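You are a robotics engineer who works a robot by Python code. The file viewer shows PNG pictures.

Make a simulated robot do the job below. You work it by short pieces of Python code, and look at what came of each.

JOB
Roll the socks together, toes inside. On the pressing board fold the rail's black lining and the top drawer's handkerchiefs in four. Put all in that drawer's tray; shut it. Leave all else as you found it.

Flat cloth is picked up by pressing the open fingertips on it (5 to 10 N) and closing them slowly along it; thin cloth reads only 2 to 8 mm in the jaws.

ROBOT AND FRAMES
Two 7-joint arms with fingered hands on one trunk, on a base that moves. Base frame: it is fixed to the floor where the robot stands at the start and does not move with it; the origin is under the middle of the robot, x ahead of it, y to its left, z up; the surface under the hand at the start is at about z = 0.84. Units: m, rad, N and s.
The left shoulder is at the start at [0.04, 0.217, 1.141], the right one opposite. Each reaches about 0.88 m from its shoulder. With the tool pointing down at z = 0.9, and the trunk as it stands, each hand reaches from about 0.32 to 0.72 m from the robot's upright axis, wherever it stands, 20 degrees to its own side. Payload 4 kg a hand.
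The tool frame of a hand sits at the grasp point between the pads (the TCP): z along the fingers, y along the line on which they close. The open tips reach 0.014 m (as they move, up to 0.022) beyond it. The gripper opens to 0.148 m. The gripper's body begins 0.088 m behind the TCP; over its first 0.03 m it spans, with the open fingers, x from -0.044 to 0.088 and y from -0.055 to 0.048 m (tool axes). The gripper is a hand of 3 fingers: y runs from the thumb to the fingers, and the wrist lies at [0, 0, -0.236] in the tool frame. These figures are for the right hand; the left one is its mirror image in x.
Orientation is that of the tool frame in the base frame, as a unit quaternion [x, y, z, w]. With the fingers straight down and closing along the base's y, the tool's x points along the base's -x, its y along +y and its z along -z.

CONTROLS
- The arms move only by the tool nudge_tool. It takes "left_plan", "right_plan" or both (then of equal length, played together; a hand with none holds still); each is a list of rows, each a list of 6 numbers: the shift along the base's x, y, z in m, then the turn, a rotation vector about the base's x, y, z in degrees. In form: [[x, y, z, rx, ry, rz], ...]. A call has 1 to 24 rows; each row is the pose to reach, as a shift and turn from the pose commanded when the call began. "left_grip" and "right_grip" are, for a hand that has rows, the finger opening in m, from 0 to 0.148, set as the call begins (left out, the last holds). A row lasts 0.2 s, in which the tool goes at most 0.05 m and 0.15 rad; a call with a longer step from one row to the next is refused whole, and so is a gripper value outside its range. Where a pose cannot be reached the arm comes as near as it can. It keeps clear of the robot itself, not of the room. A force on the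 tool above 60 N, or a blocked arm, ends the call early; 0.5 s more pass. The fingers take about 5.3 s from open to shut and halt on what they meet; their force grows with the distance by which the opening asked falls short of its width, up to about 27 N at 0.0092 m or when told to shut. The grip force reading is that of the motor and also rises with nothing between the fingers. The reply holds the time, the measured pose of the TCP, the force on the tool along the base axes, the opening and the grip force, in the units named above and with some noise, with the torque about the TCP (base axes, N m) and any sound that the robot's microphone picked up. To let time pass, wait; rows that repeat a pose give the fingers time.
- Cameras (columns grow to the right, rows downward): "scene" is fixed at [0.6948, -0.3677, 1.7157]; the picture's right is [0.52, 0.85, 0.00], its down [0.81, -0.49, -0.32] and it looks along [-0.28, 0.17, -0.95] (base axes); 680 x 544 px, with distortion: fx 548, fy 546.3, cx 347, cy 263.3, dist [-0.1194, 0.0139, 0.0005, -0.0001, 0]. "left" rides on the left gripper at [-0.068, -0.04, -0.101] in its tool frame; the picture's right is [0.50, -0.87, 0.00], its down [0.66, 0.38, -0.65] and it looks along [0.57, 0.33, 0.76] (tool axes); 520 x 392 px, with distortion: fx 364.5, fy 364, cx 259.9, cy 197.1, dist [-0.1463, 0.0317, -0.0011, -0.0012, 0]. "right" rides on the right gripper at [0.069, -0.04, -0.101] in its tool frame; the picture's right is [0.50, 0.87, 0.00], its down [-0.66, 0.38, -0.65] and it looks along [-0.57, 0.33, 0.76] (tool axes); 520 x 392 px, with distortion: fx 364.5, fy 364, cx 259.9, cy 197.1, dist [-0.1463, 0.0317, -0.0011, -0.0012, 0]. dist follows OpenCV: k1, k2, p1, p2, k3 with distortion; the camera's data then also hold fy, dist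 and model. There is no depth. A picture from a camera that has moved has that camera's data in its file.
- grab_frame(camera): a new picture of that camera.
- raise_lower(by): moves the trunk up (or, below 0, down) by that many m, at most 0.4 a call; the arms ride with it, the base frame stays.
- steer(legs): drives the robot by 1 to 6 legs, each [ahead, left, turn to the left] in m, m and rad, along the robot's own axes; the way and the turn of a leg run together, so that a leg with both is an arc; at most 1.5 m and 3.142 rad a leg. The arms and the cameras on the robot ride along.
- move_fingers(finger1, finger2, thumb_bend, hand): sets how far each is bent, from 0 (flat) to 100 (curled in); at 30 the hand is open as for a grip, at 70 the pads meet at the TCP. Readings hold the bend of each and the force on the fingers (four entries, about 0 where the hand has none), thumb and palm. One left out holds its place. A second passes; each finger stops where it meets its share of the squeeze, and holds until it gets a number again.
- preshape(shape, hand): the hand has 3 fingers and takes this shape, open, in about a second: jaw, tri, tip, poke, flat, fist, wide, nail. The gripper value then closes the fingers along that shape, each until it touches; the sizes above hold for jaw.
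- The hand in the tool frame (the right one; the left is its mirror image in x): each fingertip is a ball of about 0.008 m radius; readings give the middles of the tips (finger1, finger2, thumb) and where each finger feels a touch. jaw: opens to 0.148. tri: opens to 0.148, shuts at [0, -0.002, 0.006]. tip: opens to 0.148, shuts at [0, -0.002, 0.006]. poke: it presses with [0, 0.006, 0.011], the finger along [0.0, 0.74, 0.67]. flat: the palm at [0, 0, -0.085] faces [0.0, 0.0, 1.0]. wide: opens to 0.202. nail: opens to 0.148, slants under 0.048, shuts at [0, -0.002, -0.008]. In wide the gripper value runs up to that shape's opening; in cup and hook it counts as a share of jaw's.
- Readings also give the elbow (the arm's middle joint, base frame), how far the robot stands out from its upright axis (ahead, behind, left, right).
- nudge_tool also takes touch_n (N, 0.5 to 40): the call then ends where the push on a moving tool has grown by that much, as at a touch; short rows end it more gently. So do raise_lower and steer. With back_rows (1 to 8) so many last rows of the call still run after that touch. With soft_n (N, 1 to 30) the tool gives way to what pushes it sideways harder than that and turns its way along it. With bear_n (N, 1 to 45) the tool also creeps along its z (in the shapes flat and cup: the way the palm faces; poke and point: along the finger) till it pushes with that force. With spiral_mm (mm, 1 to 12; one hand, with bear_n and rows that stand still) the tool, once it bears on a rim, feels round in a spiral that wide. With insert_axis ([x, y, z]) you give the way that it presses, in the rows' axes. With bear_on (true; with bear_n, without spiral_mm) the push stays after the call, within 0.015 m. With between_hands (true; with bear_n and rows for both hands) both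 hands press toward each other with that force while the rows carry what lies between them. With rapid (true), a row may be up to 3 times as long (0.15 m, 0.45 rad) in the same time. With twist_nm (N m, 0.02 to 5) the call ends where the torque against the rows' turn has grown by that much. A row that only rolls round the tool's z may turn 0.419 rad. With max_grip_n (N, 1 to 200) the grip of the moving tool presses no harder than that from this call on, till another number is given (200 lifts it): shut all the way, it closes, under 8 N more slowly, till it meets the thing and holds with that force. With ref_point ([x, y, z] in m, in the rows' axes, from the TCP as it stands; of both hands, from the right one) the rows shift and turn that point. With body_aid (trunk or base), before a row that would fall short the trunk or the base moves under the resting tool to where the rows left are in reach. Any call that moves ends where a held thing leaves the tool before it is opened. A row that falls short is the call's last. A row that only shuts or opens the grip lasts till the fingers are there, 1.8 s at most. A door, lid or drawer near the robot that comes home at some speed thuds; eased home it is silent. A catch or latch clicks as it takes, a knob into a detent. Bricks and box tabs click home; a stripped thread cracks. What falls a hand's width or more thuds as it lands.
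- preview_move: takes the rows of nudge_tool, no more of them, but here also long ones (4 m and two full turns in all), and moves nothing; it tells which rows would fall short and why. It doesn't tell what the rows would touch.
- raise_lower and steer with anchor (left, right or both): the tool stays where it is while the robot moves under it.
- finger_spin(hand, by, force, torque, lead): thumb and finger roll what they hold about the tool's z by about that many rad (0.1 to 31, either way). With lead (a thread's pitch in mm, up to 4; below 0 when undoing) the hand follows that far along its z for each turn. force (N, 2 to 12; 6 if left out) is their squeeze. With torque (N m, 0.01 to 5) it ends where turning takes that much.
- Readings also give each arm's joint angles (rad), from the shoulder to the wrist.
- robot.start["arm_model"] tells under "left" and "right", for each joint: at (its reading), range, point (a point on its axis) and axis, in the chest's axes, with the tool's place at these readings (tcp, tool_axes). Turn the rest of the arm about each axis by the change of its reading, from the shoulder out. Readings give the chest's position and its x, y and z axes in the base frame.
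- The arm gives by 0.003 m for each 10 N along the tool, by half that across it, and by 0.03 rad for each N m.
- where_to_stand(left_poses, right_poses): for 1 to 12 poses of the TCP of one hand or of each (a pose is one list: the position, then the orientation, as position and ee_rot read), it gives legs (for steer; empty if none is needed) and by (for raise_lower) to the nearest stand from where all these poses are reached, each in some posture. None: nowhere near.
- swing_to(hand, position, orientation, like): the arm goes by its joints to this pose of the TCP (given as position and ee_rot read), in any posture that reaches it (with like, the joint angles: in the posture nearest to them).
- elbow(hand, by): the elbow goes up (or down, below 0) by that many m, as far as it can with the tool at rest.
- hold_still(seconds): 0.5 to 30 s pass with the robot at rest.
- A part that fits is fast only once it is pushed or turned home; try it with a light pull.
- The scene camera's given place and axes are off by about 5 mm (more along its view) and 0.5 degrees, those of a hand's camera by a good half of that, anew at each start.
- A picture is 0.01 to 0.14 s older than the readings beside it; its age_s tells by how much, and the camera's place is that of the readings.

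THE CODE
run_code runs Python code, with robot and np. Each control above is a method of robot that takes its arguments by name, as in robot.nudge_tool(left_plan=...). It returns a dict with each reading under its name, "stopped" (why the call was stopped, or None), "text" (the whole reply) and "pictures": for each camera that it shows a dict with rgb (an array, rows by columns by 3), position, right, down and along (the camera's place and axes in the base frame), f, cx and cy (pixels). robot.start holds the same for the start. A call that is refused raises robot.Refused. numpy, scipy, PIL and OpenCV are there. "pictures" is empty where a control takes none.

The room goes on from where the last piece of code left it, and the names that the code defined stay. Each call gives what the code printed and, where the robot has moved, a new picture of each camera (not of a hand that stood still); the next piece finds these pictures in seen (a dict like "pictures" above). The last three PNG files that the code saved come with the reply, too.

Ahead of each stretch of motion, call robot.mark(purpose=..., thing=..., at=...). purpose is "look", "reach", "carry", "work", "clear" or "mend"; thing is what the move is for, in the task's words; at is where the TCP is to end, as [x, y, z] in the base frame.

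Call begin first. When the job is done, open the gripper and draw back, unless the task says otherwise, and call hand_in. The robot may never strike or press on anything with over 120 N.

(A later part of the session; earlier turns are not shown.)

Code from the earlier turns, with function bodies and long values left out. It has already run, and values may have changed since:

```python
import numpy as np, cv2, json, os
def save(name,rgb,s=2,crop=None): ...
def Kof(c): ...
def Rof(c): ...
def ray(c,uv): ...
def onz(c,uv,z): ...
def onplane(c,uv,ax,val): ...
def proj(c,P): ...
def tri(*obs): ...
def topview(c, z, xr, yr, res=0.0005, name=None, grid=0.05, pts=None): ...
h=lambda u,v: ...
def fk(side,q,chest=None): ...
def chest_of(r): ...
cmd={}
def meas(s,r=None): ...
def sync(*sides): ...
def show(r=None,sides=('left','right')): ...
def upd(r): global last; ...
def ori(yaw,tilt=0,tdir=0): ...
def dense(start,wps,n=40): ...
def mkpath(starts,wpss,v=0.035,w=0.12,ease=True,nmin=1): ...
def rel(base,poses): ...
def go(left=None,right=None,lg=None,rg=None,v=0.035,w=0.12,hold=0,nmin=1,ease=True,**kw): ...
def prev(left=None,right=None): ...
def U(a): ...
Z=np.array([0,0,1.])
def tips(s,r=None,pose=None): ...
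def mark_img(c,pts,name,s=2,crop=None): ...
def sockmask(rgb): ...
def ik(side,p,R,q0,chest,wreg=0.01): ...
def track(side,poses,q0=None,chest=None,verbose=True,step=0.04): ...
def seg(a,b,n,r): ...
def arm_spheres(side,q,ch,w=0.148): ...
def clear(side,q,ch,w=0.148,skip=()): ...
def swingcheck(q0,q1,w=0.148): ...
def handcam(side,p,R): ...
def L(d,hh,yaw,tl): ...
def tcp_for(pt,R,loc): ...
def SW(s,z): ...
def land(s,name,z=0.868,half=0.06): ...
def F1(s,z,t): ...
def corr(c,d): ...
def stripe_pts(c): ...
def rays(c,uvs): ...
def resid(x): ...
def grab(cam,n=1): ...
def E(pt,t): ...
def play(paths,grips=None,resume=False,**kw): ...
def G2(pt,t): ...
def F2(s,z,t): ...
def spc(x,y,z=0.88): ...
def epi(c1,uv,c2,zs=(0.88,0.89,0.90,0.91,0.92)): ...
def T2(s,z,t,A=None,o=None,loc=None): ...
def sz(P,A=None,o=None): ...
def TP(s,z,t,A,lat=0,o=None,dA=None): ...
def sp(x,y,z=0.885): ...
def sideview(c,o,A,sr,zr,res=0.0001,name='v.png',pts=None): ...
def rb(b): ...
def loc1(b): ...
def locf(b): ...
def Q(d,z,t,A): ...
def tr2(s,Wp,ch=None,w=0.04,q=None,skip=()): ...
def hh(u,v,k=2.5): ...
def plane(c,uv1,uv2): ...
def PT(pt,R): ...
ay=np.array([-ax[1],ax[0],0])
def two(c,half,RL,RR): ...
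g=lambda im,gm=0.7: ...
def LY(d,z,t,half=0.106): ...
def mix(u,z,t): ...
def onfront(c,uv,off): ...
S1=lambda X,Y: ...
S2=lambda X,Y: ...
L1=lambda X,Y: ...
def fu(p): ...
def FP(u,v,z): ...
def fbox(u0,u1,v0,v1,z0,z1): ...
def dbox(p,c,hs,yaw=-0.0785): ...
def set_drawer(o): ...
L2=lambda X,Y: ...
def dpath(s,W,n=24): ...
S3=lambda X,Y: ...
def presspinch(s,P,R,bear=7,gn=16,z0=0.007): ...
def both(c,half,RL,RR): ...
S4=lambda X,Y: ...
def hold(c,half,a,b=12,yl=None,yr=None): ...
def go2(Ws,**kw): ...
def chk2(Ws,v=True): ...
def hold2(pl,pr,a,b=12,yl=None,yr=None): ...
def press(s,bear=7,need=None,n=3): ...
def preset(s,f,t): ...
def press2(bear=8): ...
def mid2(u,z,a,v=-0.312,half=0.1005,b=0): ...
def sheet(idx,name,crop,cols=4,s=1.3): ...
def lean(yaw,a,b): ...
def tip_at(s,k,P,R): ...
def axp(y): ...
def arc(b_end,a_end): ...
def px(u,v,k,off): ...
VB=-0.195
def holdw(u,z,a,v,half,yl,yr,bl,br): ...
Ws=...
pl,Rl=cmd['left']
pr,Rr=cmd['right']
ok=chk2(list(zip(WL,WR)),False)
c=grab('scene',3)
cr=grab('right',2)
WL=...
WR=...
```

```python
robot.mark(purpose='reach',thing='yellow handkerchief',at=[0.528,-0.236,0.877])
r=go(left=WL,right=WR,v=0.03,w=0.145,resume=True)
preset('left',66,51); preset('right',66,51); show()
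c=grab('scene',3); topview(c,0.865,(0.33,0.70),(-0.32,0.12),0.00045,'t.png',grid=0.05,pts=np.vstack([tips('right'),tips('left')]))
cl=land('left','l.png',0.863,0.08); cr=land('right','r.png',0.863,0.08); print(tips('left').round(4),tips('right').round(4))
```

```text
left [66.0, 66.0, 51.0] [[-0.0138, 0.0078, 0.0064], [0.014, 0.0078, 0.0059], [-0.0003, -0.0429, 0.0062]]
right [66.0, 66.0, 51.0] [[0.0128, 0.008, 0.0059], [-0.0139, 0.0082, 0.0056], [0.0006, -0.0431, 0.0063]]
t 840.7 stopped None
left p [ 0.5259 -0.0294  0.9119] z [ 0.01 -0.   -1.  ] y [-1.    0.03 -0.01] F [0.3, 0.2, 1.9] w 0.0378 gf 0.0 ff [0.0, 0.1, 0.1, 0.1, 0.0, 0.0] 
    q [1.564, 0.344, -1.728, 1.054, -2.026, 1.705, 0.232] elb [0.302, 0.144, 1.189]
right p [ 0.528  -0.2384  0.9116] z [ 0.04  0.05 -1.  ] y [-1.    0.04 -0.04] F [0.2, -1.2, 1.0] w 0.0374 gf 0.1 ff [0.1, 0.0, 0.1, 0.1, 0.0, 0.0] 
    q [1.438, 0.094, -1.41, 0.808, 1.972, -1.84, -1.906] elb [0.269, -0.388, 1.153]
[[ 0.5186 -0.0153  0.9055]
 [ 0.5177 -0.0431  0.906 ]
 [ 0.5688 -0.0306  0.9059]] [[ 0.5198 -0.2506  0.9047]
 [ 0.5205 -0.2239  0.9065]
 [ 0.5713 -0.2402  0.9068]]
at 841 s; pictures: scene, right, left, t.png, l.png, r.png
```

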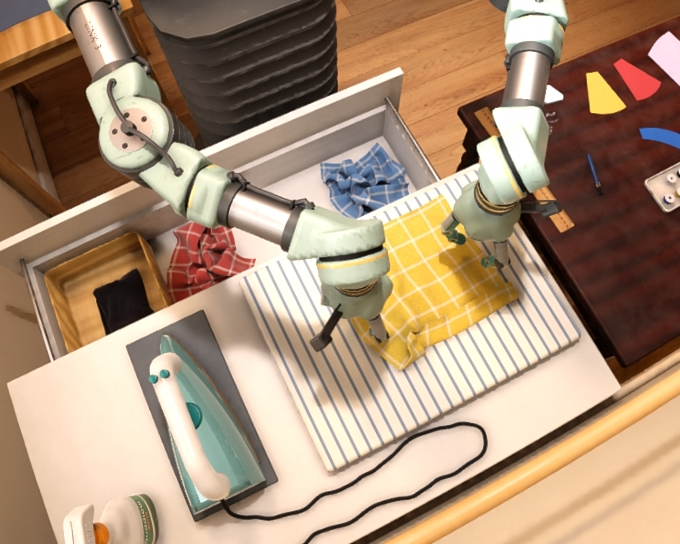

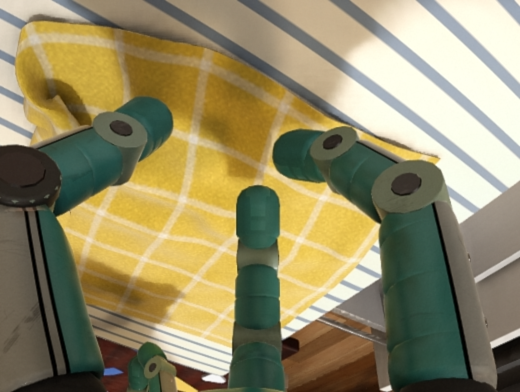

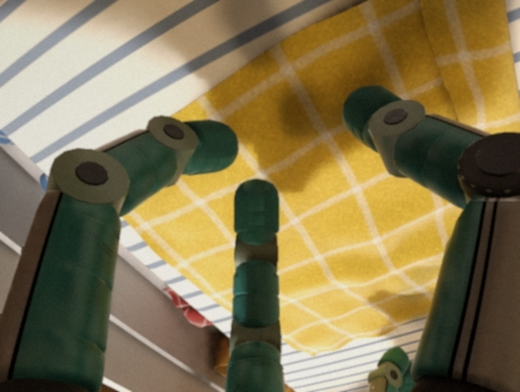

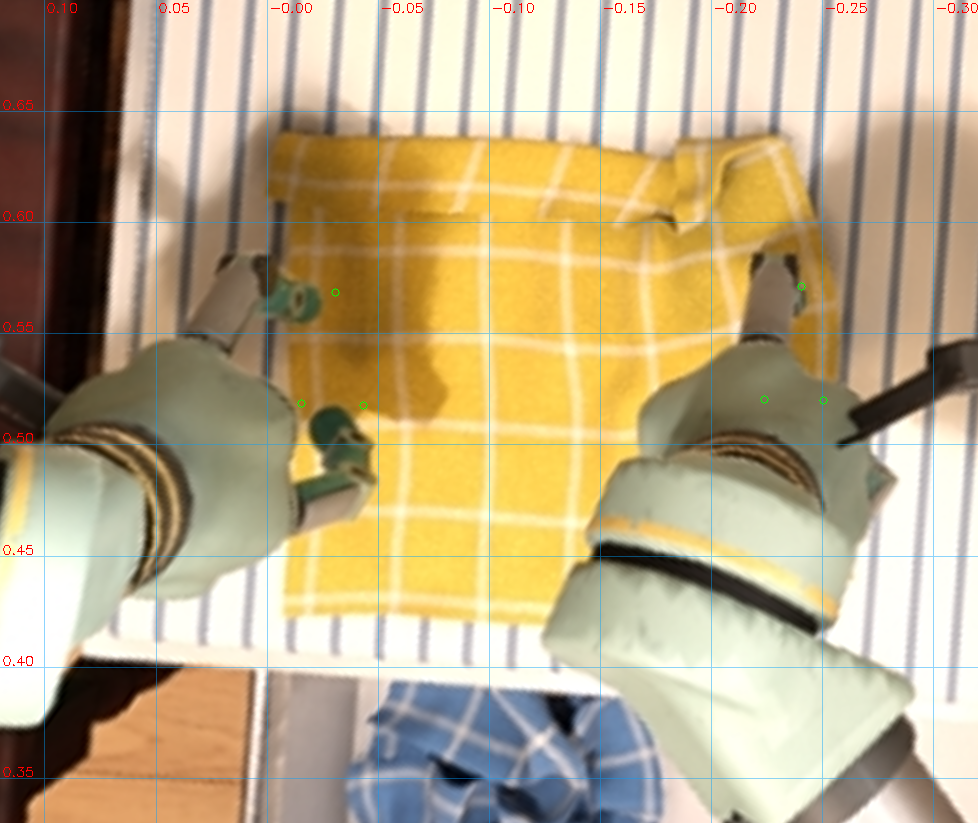

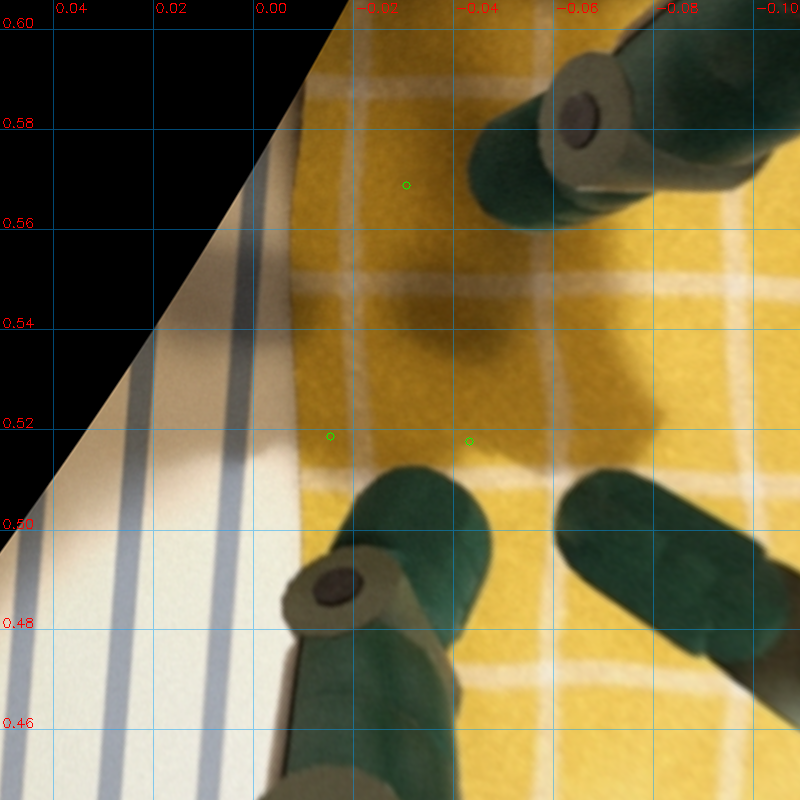

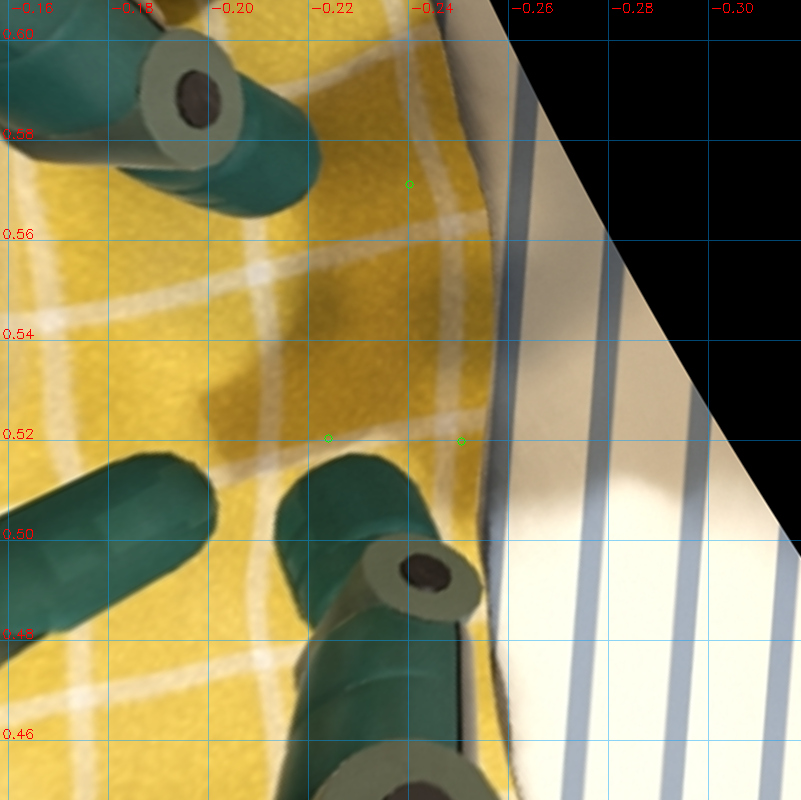

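```python
PLm=np.array([0.5305,-0.032,0.875]); PRm=np.array([0.5405,-0.233,0.875]); RLf1=lean(180,-0.5,0); RRf1=lean(-173,-0.5,-1)
t=prev(left=[(PLm,RLf1)],right=[(PRm,RRf1)])['text']
if 'every row' in t:
    r=go(left=[(PLm+Z*0.007,RLf1)],right=[(PRm+Z*0.009,RRf1)],v=0.012,touch_n=5,resume=True)
    press2(8); print(tips('left').round(4).tolist(),tips('right').round(4).tolist())
    r=go(left=[cmd['left']],right=[cmd['right']],lg=0,rg=0,hold=6,bear_n=8,max_grip_n=14); show()
    cl=grab('left',2); save('l.png',cl['rgb'],1.5); cr=grab('right',2); save('r.png',cr['rgb'],1.5)
```

```text
right hand would fall short: row 1 (row 1: the arm is stretched; short by 0.004 m and 0.017 rad; the last pose is in reach with the trunk moved by -0.05 m; with body_aid the robot looks for a place from which the rows are in reach)
left fingertips at the last pose, as now bent (base frame): [[0.522, -0.017, 0.869], [0.521, -0.045, 0.869], [0.573, -0.032, 0.869]]
right fingertips at the last pose, as now bent (base frame): [[0.534, -0.249, 0.865], [0.531, -0.223, 0.866], [0.583, -0.23, 0.865]]
at 841 s; pictures: scene
```

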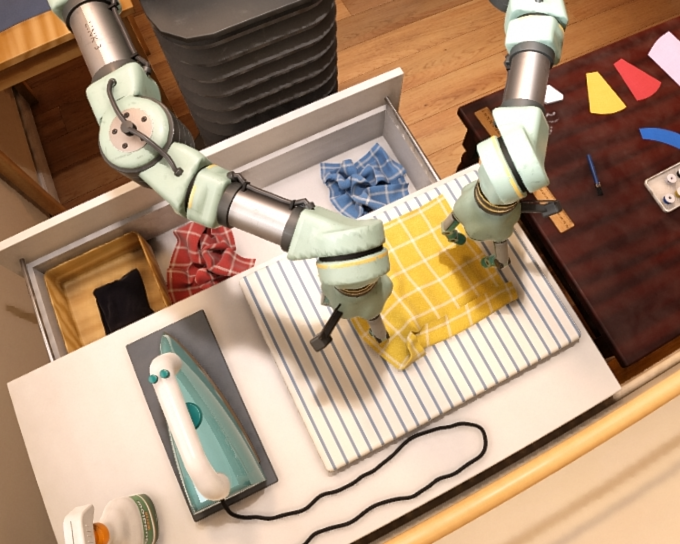

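```python
PRm=np.array([0.535,-0.233,0.875]); RRf1=lean(-174,0.3,-2)
t=prev(left=[(PLm,RLf1)],right=[(PRm,RRf1)])['text']
if 'every row' in t:
    preset('right',66,46)
    r=go(left=[(PLm+Z*0.007,RLf1)],right=[(PRm+Z*0.009,RRf1)],v=0.012,touch_n=5,resume=True)
    press2(8); print(tips('left').round(4).tolist(),tips('right').round(4).tolist())
    r=go(left=[cmd['left']],right=[cmd['right']],lg=0,rg=0,hold=8,bear_n=8,max_grip_n=14); show()
    cl=grab('left',2); save('l.png',cl['rgb'],1.5); cr=grab('right',2); save('r.png',cr['rgb'],1.5)
```

```text
every row is in reach
left fingertips at the last pose, as now bent (base frame): [[0.522, -0.017, 0.869], [0.521, -0.045, 0.869], [0.573, -0.032, 0.869]]
right fingertips at the last pose, as now bent (base frame): [[0.529, -0.249, 0.865], [0.526, -0.223, 0.866], [0.578, -0.23, 0.866]]
right [66.0, 66.0, 46.0] [[0.0128, 0.008, 0.0059], [-0.0136, 0.008, 0.0062], [0.0007, -0.0525, 0.006]]
pressed [0.5292, -0.0318, 0.877] [-1.2, 0.6, 6.9] [0.5348, -0.2355, 0.8769] [-0.7, -2.0, 6.7]
[[0.5215, -0.0179, 0.8707], [0.5213, -0.0457, 0.8711], [0.5721, -0.0317, 0.8706]] [[0.5278, -0.249, 0.8716], [0.5255, -0.2226, 0.871], [0.5871, -0.2305, 0.8714]]
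t 851.4 stopped None
left p [ 0.5289 -0.0317  0.8747] z [-0.01  0.   -1.  ] y [-1.    0.01  0.01] F [-0.6, 0.8, 7.6] w 0.013 gf 14.1 ff [0.0, 0.0, 0.1, 0.0, 0.0, 0.1] 
    q [1.494, 0.302, -1.728, 0.956, -2.026, 1.655, 0.234] elb [0.303, 0.129, 1.165]
right p [ 0.5352 -0.2342  0.8772] z [ 0.02  0.03 -1.  ] y [-0.99 -0.11 -0.02] F [0.0, -0.5, 8.5] w 0.0018 gf 13.7 ff [0.0, 0.1, 0.0, 0.1, 0.0, 0.0] 
    q [1.393, -0.023, -1.381, 0.548, 1.897, -1.796, -2.21] elb [0.269, -0.345, 1.138]
at 851 s; pictures: scene, right, left, l.png, r.png
```

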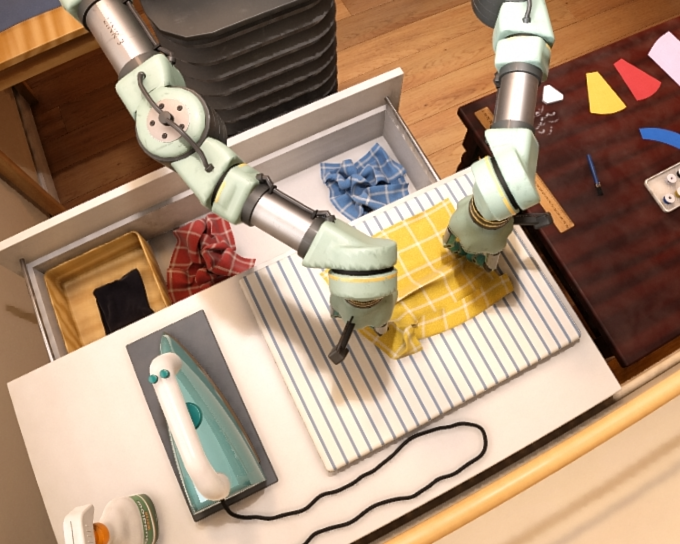

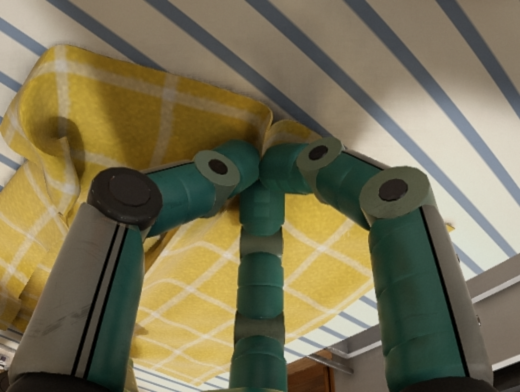

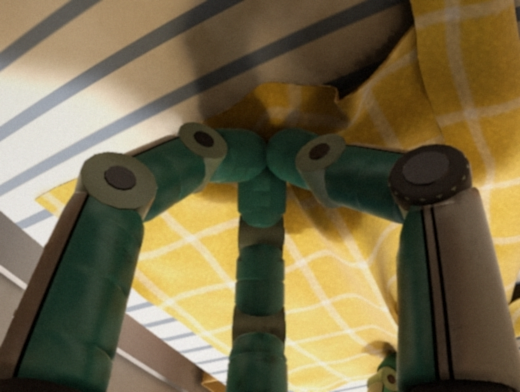

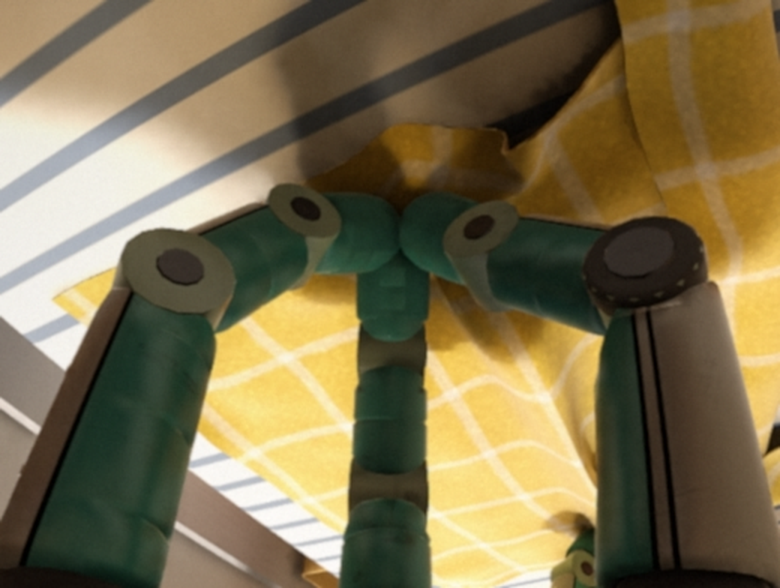

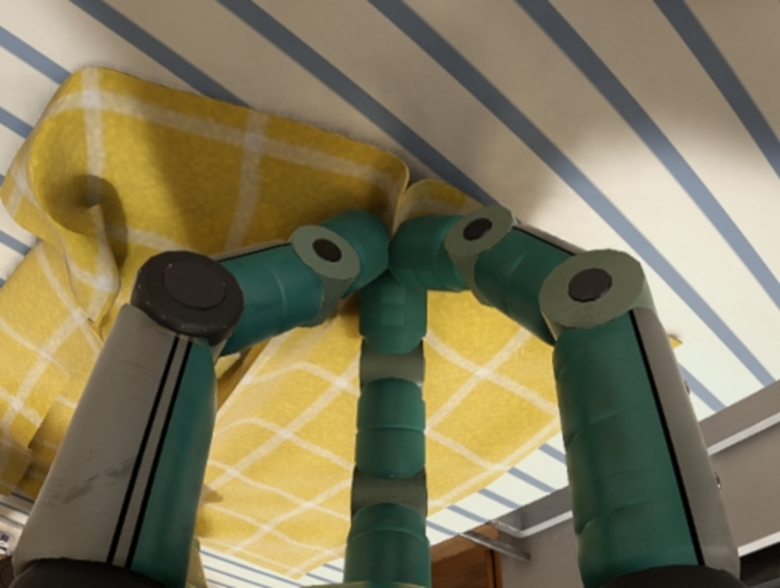

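```python
robot.mark(purpose='work',thing='yellow handkerchief',at=list(map(float,FP(0.04,-0.31,0.88))))
pl,Rl=cmd['left']; pr,Rr=cmd['right']
r=go(left=[(np.array([0.528,-0.033,0.902]),lean(179,2,0))],right=[(np.array([0.530,-0.233,0.904]),lean(-177,3,-2))],v=0.01,resume=True); show()
cl=grab('left',2); save('l.png',cl['rgb'],1.5); cr=grab('right',2); save('r.png',cr['rgb'],1.5)
c=grab('scene',3); save('s.png',c['rgb'],4,crop=(300,170,560,400))
```

```text
STOP: stopped in row 4 (left hand): the held thing left the tool; the commanded pose is now the measured one
t 854.9 stopped None
left p [ 0.528  -0.0329  0.9022] z [ 0.03 -0.   -1.  ] y [-1.    0.01 -0.03] F [0.0, -0.9, 0.9] w 0.0 gf 2.9 ff [0.1, 0.0, 0.0, 0.0, 0.0, 0.1] 
    q [1.545, 0.346, -1.724, 1.075, -2.044, 1.663, 0.295] elb [0.302, 0.145, 1.183]
right p [ 0.5308 -0.2332  0.9036] z [ 0.06  0.03 -1.  ] y [-1.   -0.05 -0.06] F [-0.3, -1.6, 0.3] w 0.0018 gf 13.6 ff [0.0, 0.0, 0.0, 0.1, 0.0, 0.1] 
    q [1.419, 0.073, -1.391, 0.803, 1.909, -1.834, -1.983] elb [0.269, -0.381, 1.146]
at 858 s; pictures: scene, right, left, l.png, r.png, s.png
```

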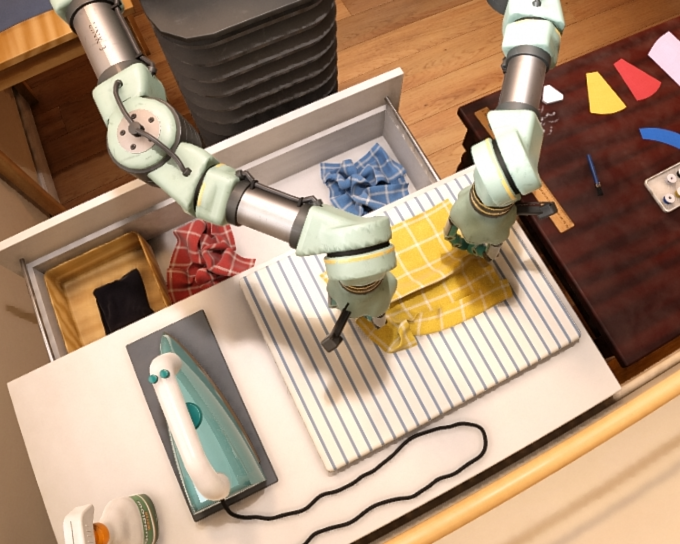

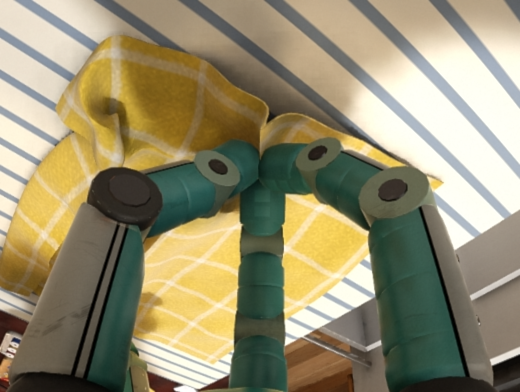

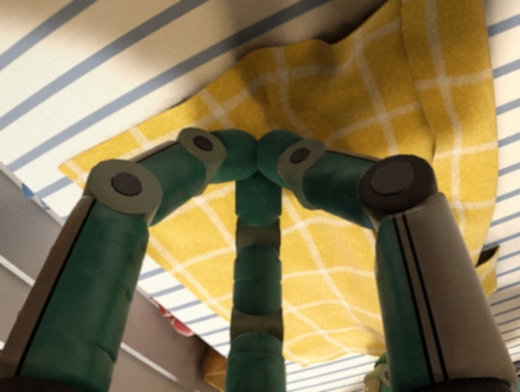

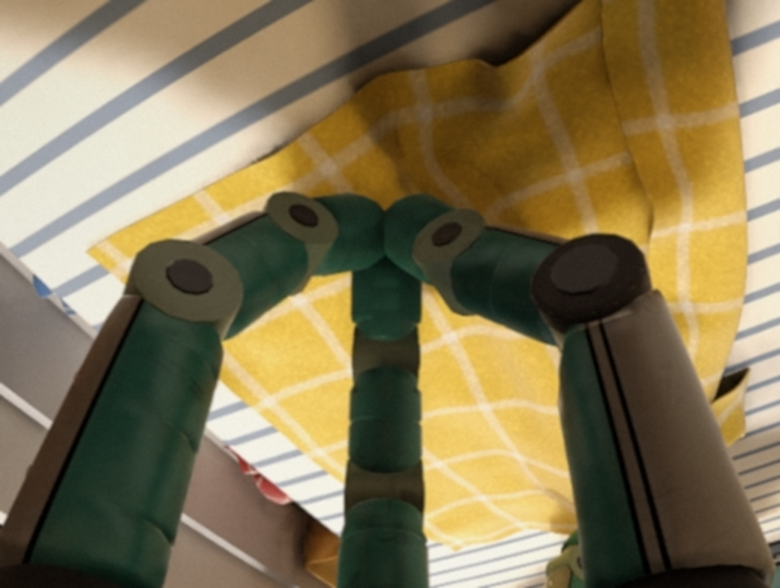

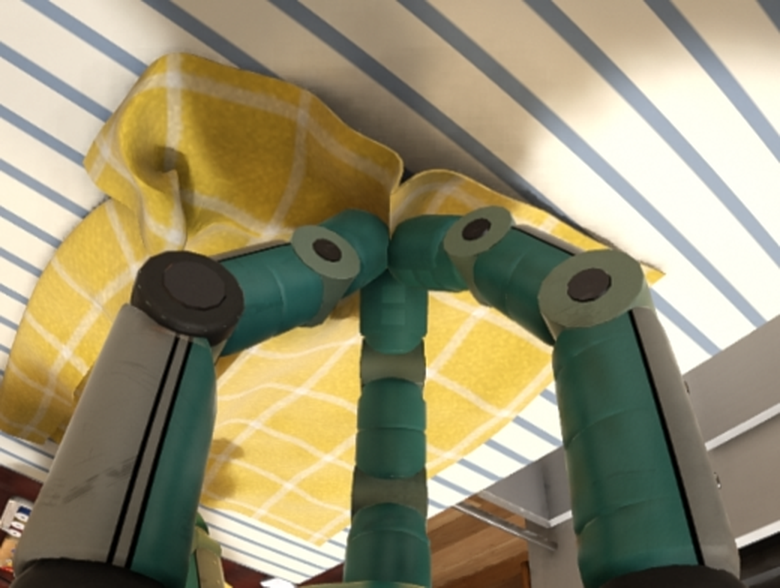

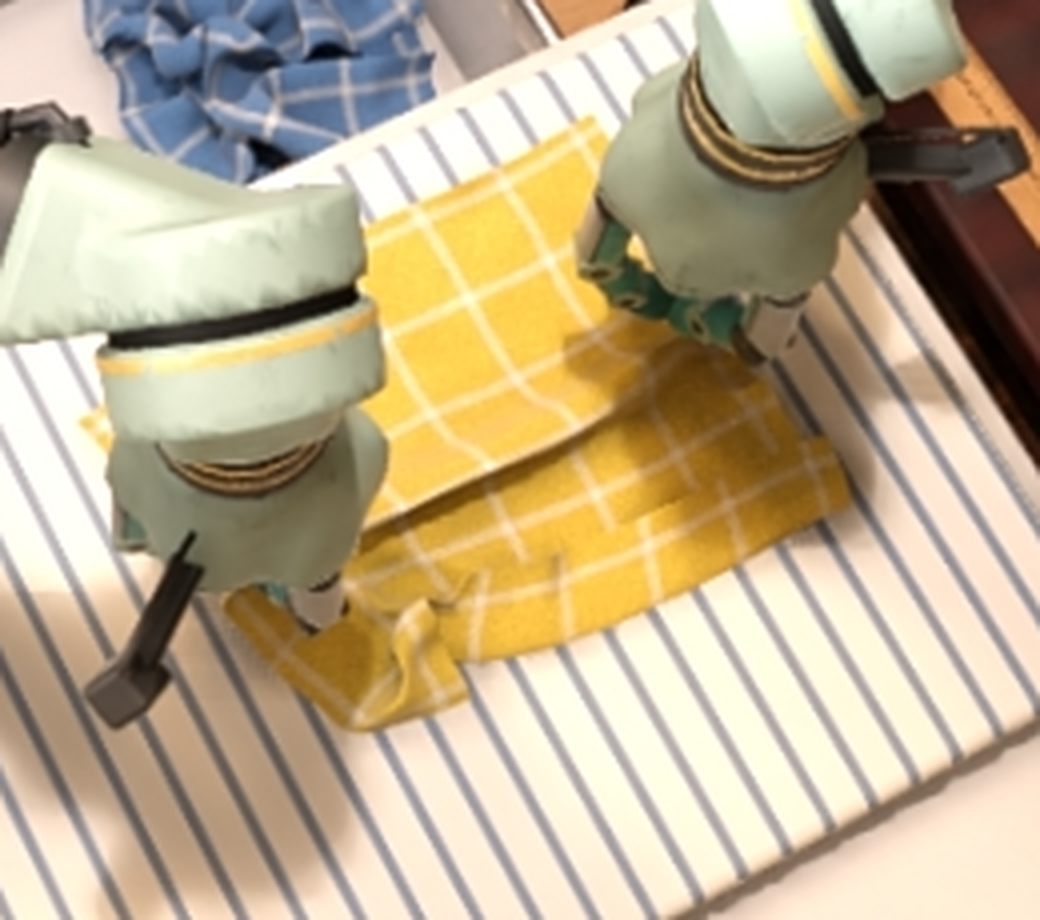

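```python
robot.mark(purpose='mend',thing='yellow handkerchief',at=[0.525,-0.034,0.877])
r=go(left=[cmd['left']],lg=0.03,resume=True); preset('left',66,45)
cl=land('left','l.png',0.865,0.08); print(tips('left').round(4))
c=grab('scene',3); topview(c,0.865,(0.38,0.68),(-0.28,0.06),0.00035,'t.png',grid=0.02,pts=np.vstack([tips('right'),tips('left')]))
```

```text
left [66.0, 66.0, 45.0] [[-0.0144, 0.0082, 0.0062], [0.0137, 0.008, 0.0063], [-0.0005, -0.0538, 0.0055]]
[[ 0.5201 -0.0184  0.8957]
 [ 0.52   -0.0465  0.8957]
 [ 0.5819 -0.033   0.8985]]
at 863 s; pictures: scene, left, l.png, t.png
```

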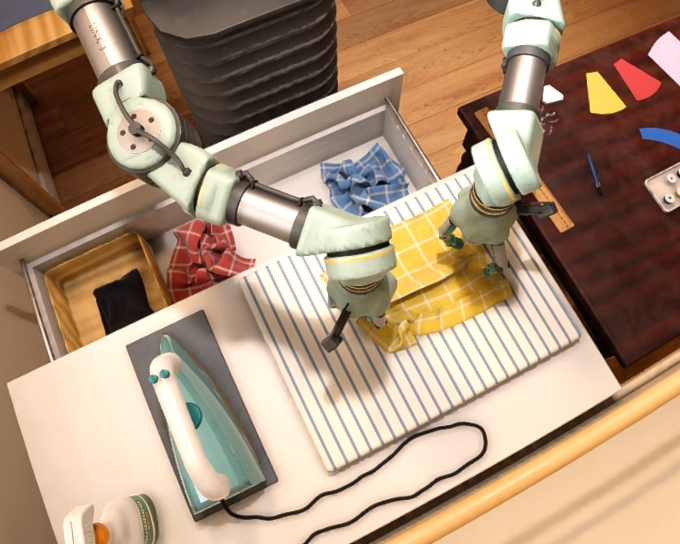

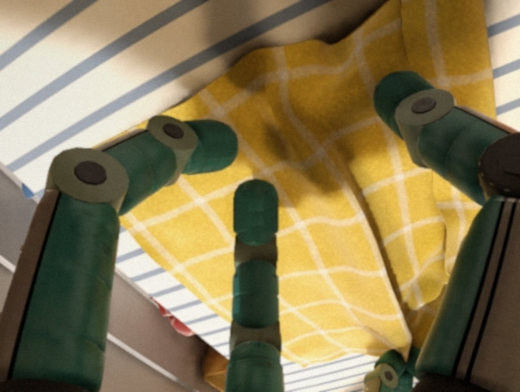

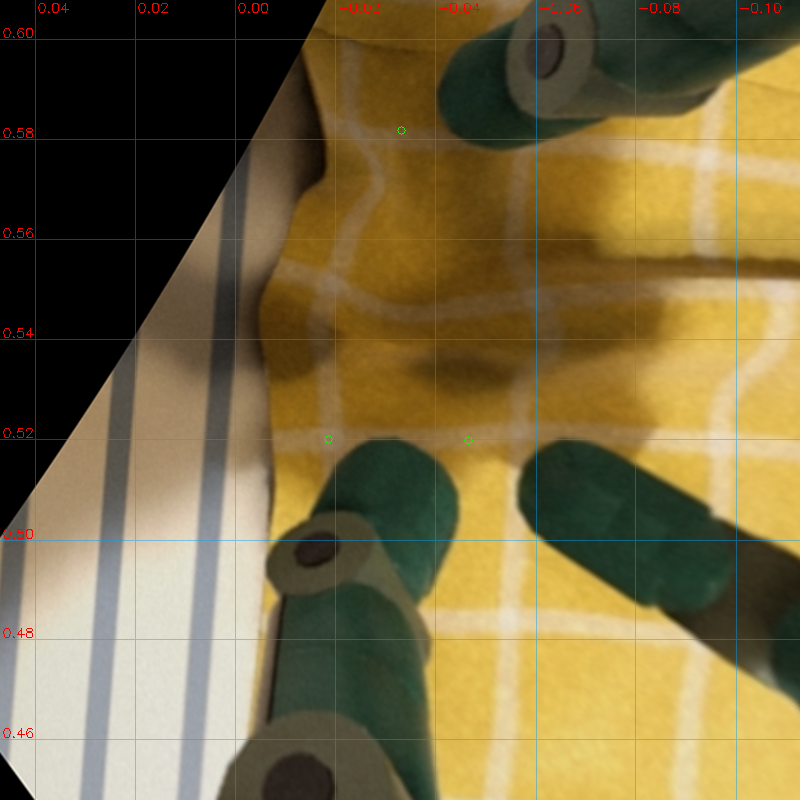

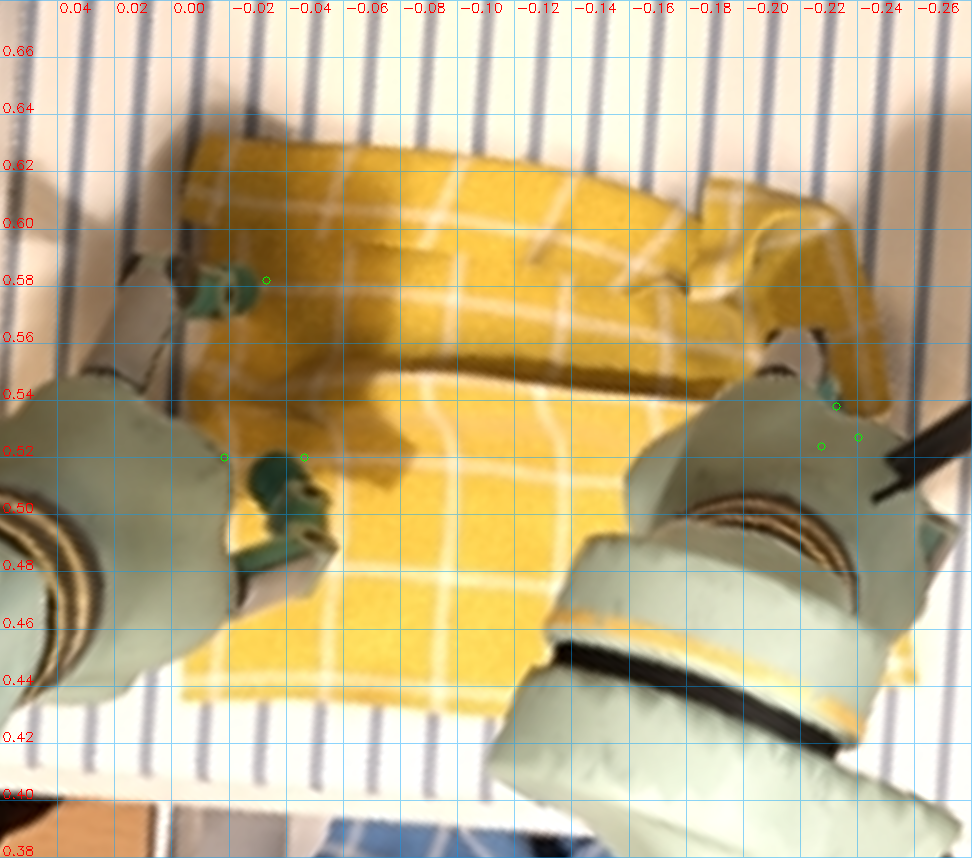

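```python
RLf1=lean(180,-1,0)
r=go(left=[(np.array([0.529,-0.033,0.882]),RLf1)],v=0.012,touch_n=5,resume=True)
r=press('left',8); print(r['left_position'],r['left_ft_force'],tips('left').round(4).tolist())
r=go(left=[cmd['left']],lg=0,hold=8,bear_n=8,max_grip_n=14); show(sides=('left',))
cl=grab('left',2); save('l0.png',cl['rgb'],1.5)
r=go(left=[(np.array([0.528,-0.034,0.902]),lean(179,2,0))],v=0.01,resume=True); show()
cl=grab('left',2); save('l.png',cl['rgb'],1.5)
c=grab('scene',3); save('s.png',c['rgb'],4,crop=(300,170,560,400))
```

```text
[0.5285, -0.0328, 0.877] [-0.3, -0.3, 6.7] [[0.5202, -0.0184, 0.8709], [0.5197, -0.0466, 0.8707], [0.5822, -0.0323, 0.8708]]
t 871.2 stopped None
left p [ 0.5281 -0.0339  0.8761] z [-0.01  0.   -1.  ] y [-1.    0.    0.01] F [-0.6, 0.0, 8.6] w 0.0137 gf 14.1 ff [0.0, 0.0, 0.1, 0.1, 0.1, 0.0] 
    q [1.499, 0.297, -1.733, 0.953, -2.016, 1.663, 0.232] elb [0.304, 0.127, 1.166]
t 872.7 stopped None
left p [ 0.5282 -0.033   0.8984] z [ 0.03  0.   -1.  ] y [-1.    0.01 -0.03] F [0.1, -0.2, 0.0] w 0.013 gf 14.1 ff [0.0, 0.0, 0.1, 0.0, 0.1, 0.0] 
    q [1.541, 0.34, -1.731, 1.063, -2.039, 1.66, 0.291] elb [0.302, 0.143, 1.182]
right p [ 0.5308 -0.2331  0.9036] z [ 0.06  0.03 -1.  ] y [-1.   -0.05 -0.06] F [0.3, -1.7, 1.0] w 0.0018 gf 14.2 ff [0.0, 0.0, 0.0, 0.0, 0.0, 0.1] 
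    q [1.419, 0.073, -1.391, 0.803, 1.909, -1.834, -1.983] elb [0.269, -0.381, 1.146]
at 873 s; pictures: scene, left, l0.png, l.png, s.png
```

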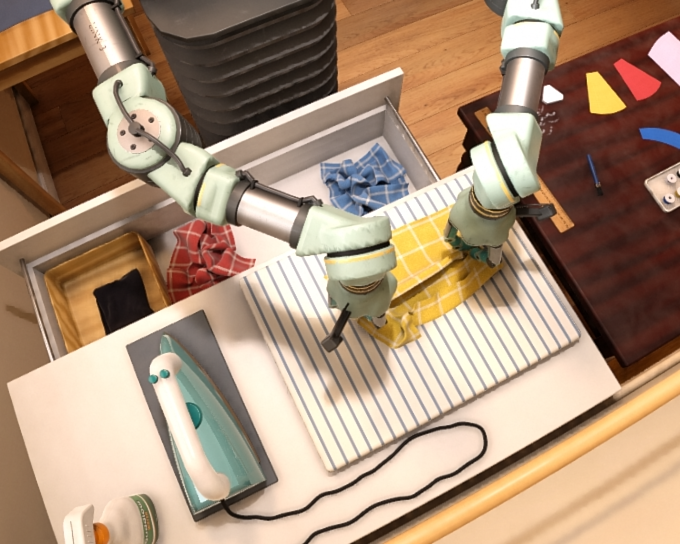

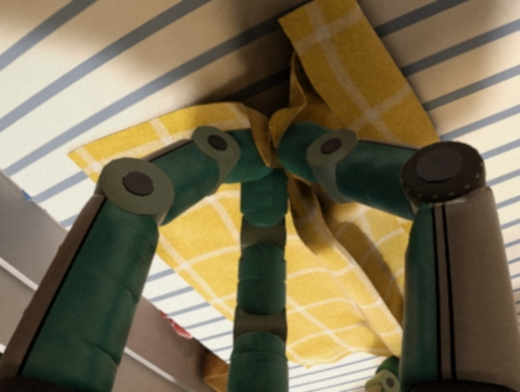

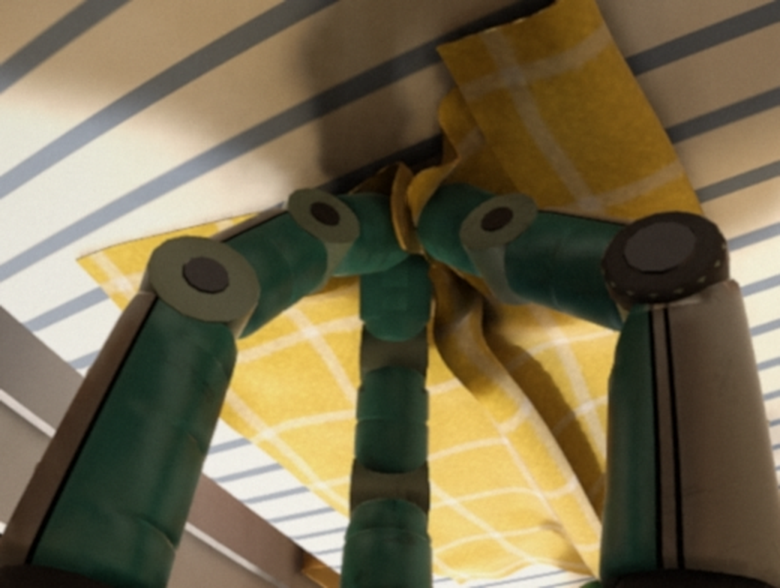

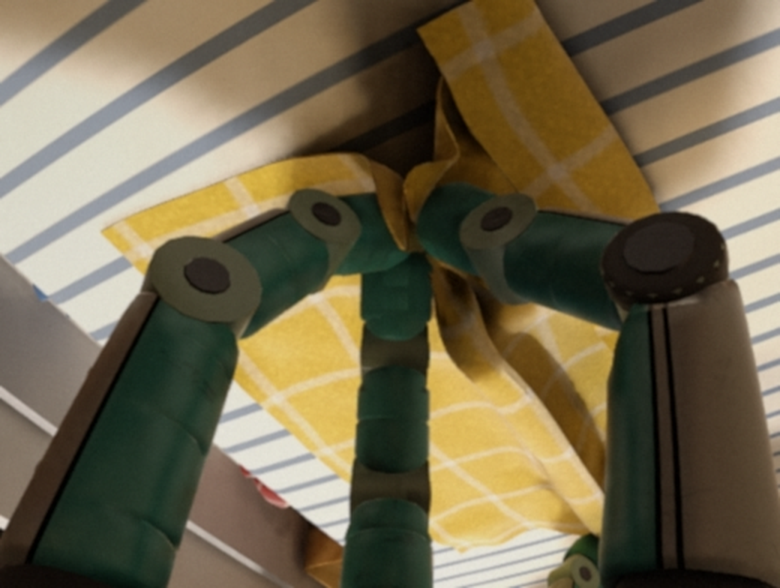

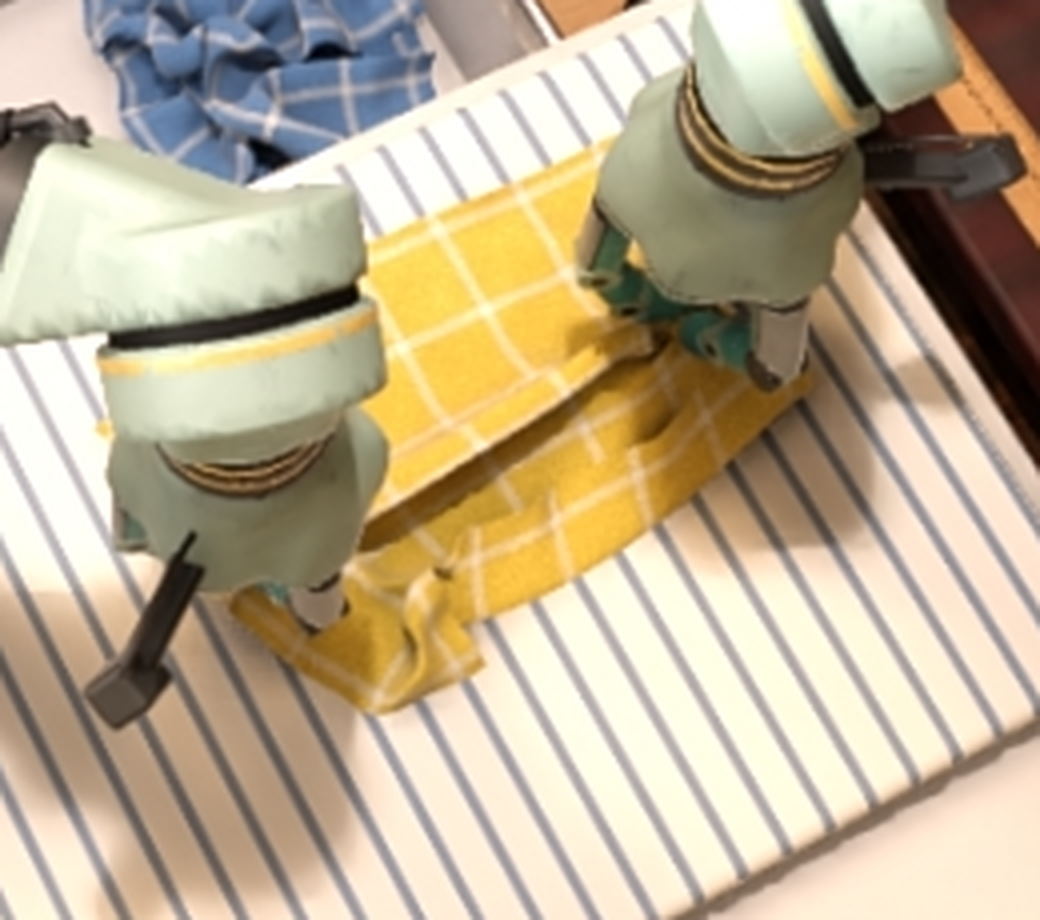

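```python
robot.mark(purpose='work',thing='yellow handkerchief',at=list(map(float,FP(0.036,-0.285,0.88))))
VM=-0.185
Ws=[mid2(0.145,0.95,7,-0.218,0.1),mid2(0.155,1.005,13,-0.20,0.1),mid2(0.185,1.022,18,VM,0.1)]
ok=chk2(Ws,False); print(ok)
if ok:
    r=go2(Ws,v=0.02); show()
cl=grab('left',2); save('l.png',cl['rgb'],1.5); cr=grab('right',2); save('r.png',cr['rgb'],1.5)
c=grab('scene',3); save('s.png',c['rgb'],4,crop=(330,150,590,380))
```

```text
every row is in reach
left fingertips at the last pose, as now bent (base frame): [[0.584, 0.005, 1.014], [0.582, -0.005, 1.014], [0.598, 0.0, 1.021]]
right fingertips at the last pose, as now bent (base frame): [[0.561, -0.205, 1.017], [0.562, -0.192, 1.014], [0.573, -0.199, 1.018]]
True
t 875.1 stopped None
left p [0.5796 0.0026 1.019 ] z [ 0.3  -0.02 -0.95] y [-0.95  0.07 -0.3 ] F [0.6, -0.1, 0.1] w 0.013 gf 14.1 ff [0.0, 0.0, 0.0, 0.0, 0.0, 0.0] 
    q [1.723, 0.469, -1.696, 1.208, -2.114, 1.592, 0.288] elb [0.288, 0.189, 1.244]
right p [ 0.5645 -0.1981  1.0225] z [ 0.31 -0.02 -0.95] y [-0.95  0.07 -0.31] F [-0.4, -1.0, 1.7] w 0.0018 gf 14.2 ff [0.0, 0.0, 0.1, 0.0, 0.0, 0.1] 
    q [1.592, 0.047, -1.391, 0.939, 1.815, -1.841, -1.688] elb [0.273, -0.371, 1.21]
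at 878 s; pictures: scene, right, left, l.png, r.png, s.png
```

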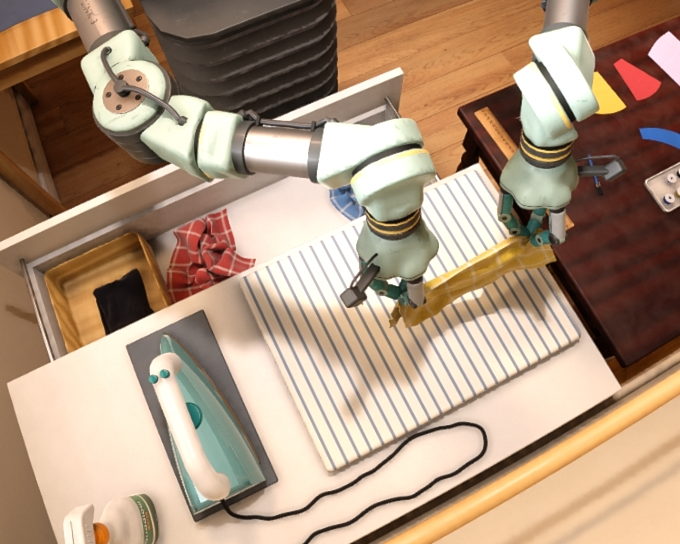

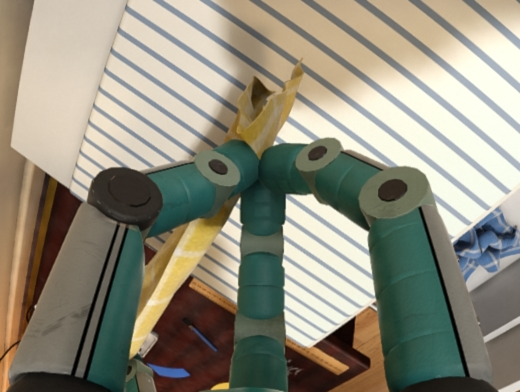

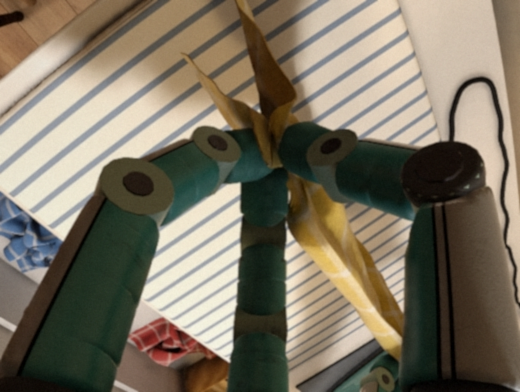

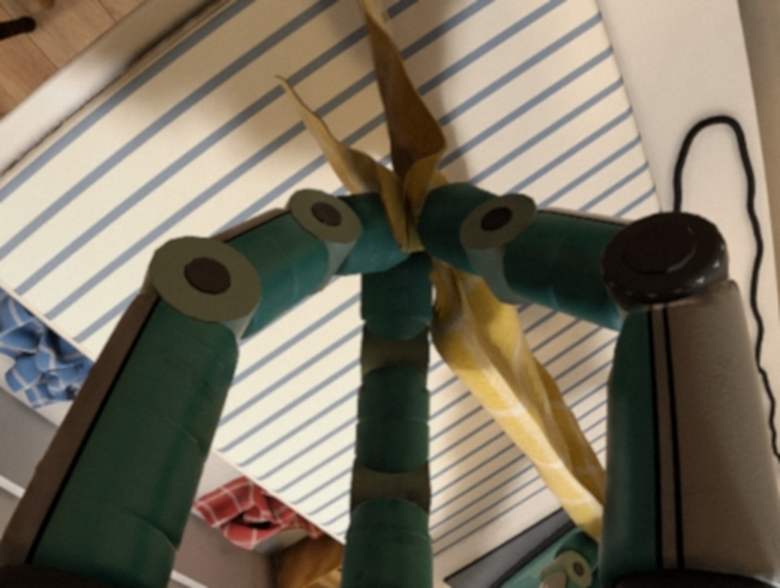

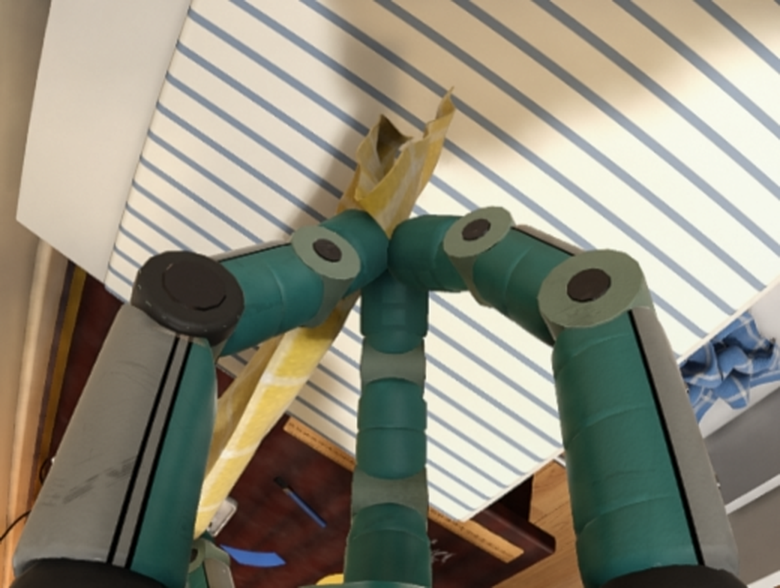

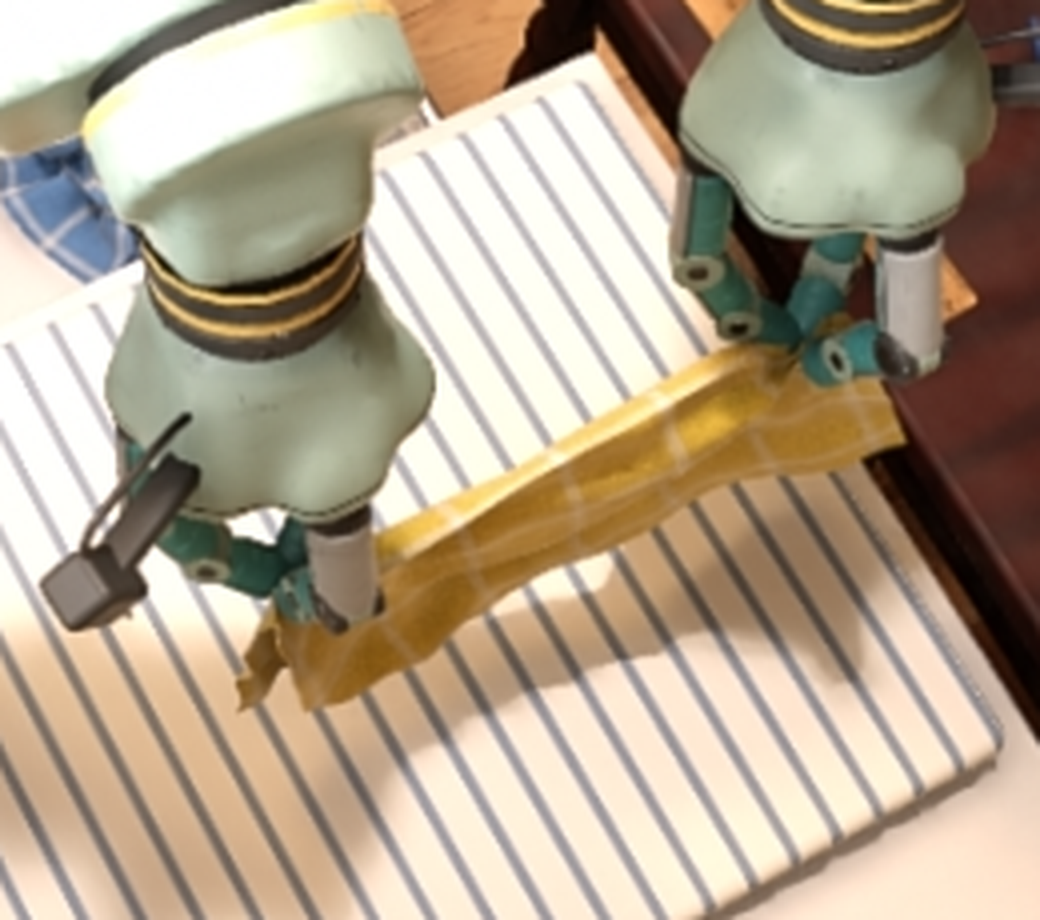

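```python
Ws=[mid2(u,z,a,VM,0.1) for u,z,a in [(0.192,0.992,17),(0.165,0.977,15),(0.13,0.962,13),(0.095,0.938,10),(0.066,0.91,7),(0.046,0.889,4),(0.040,0.881,2)]]
ok=chk2(Ws,False); print(ok)
if ok:
    r=go2(Ws,v=0.014); show()
    c=grab('scene',3); topview(c,0.865,(0.36,0.62),(-0.26,0.10),0.00035,'t0.png',grid=0.02,pts=np.vstack([tips('right'),tips('left')]))
    cl=grab('left',2); save('l.png',cl['rgb'],1.5); cr=grab('right',2); save('r.png',cr['rgb'],1.5)
```

```text
every row is in reach
left fingertips at the last pose, as now bent (base frame): [[0.438, 0.017, 0.873], [0.436, 0.007, 0.873], [0.454, 0.012, 0.875]]
right fingertips at the last pose, as now bent (base frame): [[0.415, -0.194, 0.878], [0.415, -0.181, 0.875], [0.428, -0.188, 0.875]]
True
t 884.9 stopped None
left p [0.4354 0.0135 0.8774] z [ 0.03 -0.   -1.  ] y [-1.    0.08 -0.03] F [0.7, -0.6, 2.4] w 0.013 gf 14.5 ff [0.0, 0.1, 0.1, 0.0, 0.1, 0.1] 
    q [1.52, 0.621, -1.754, 1.62, -2.133, 1.6, 0.541] elb [0.269, 0.24, 1.176]
right p [ 0.4199 -0.1869  0.8807] z [ 0.04 -0.   -1.  ] y [-1.    0.08 -0.04] F [-0.2, -1.7, 1.7] w 0.0014 gf 14.2 ff [0.0, 0.0, 0.0, 0.0, 0.1, 0.0] 
    q [1.4, 0.197, -1.55, 1.41, 1.948, -1.838, -1.347] elb [0.261, -0.425, 1.135]
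at 885 s; pictures: scene, right, left, t0.png, l.png, r.png
```

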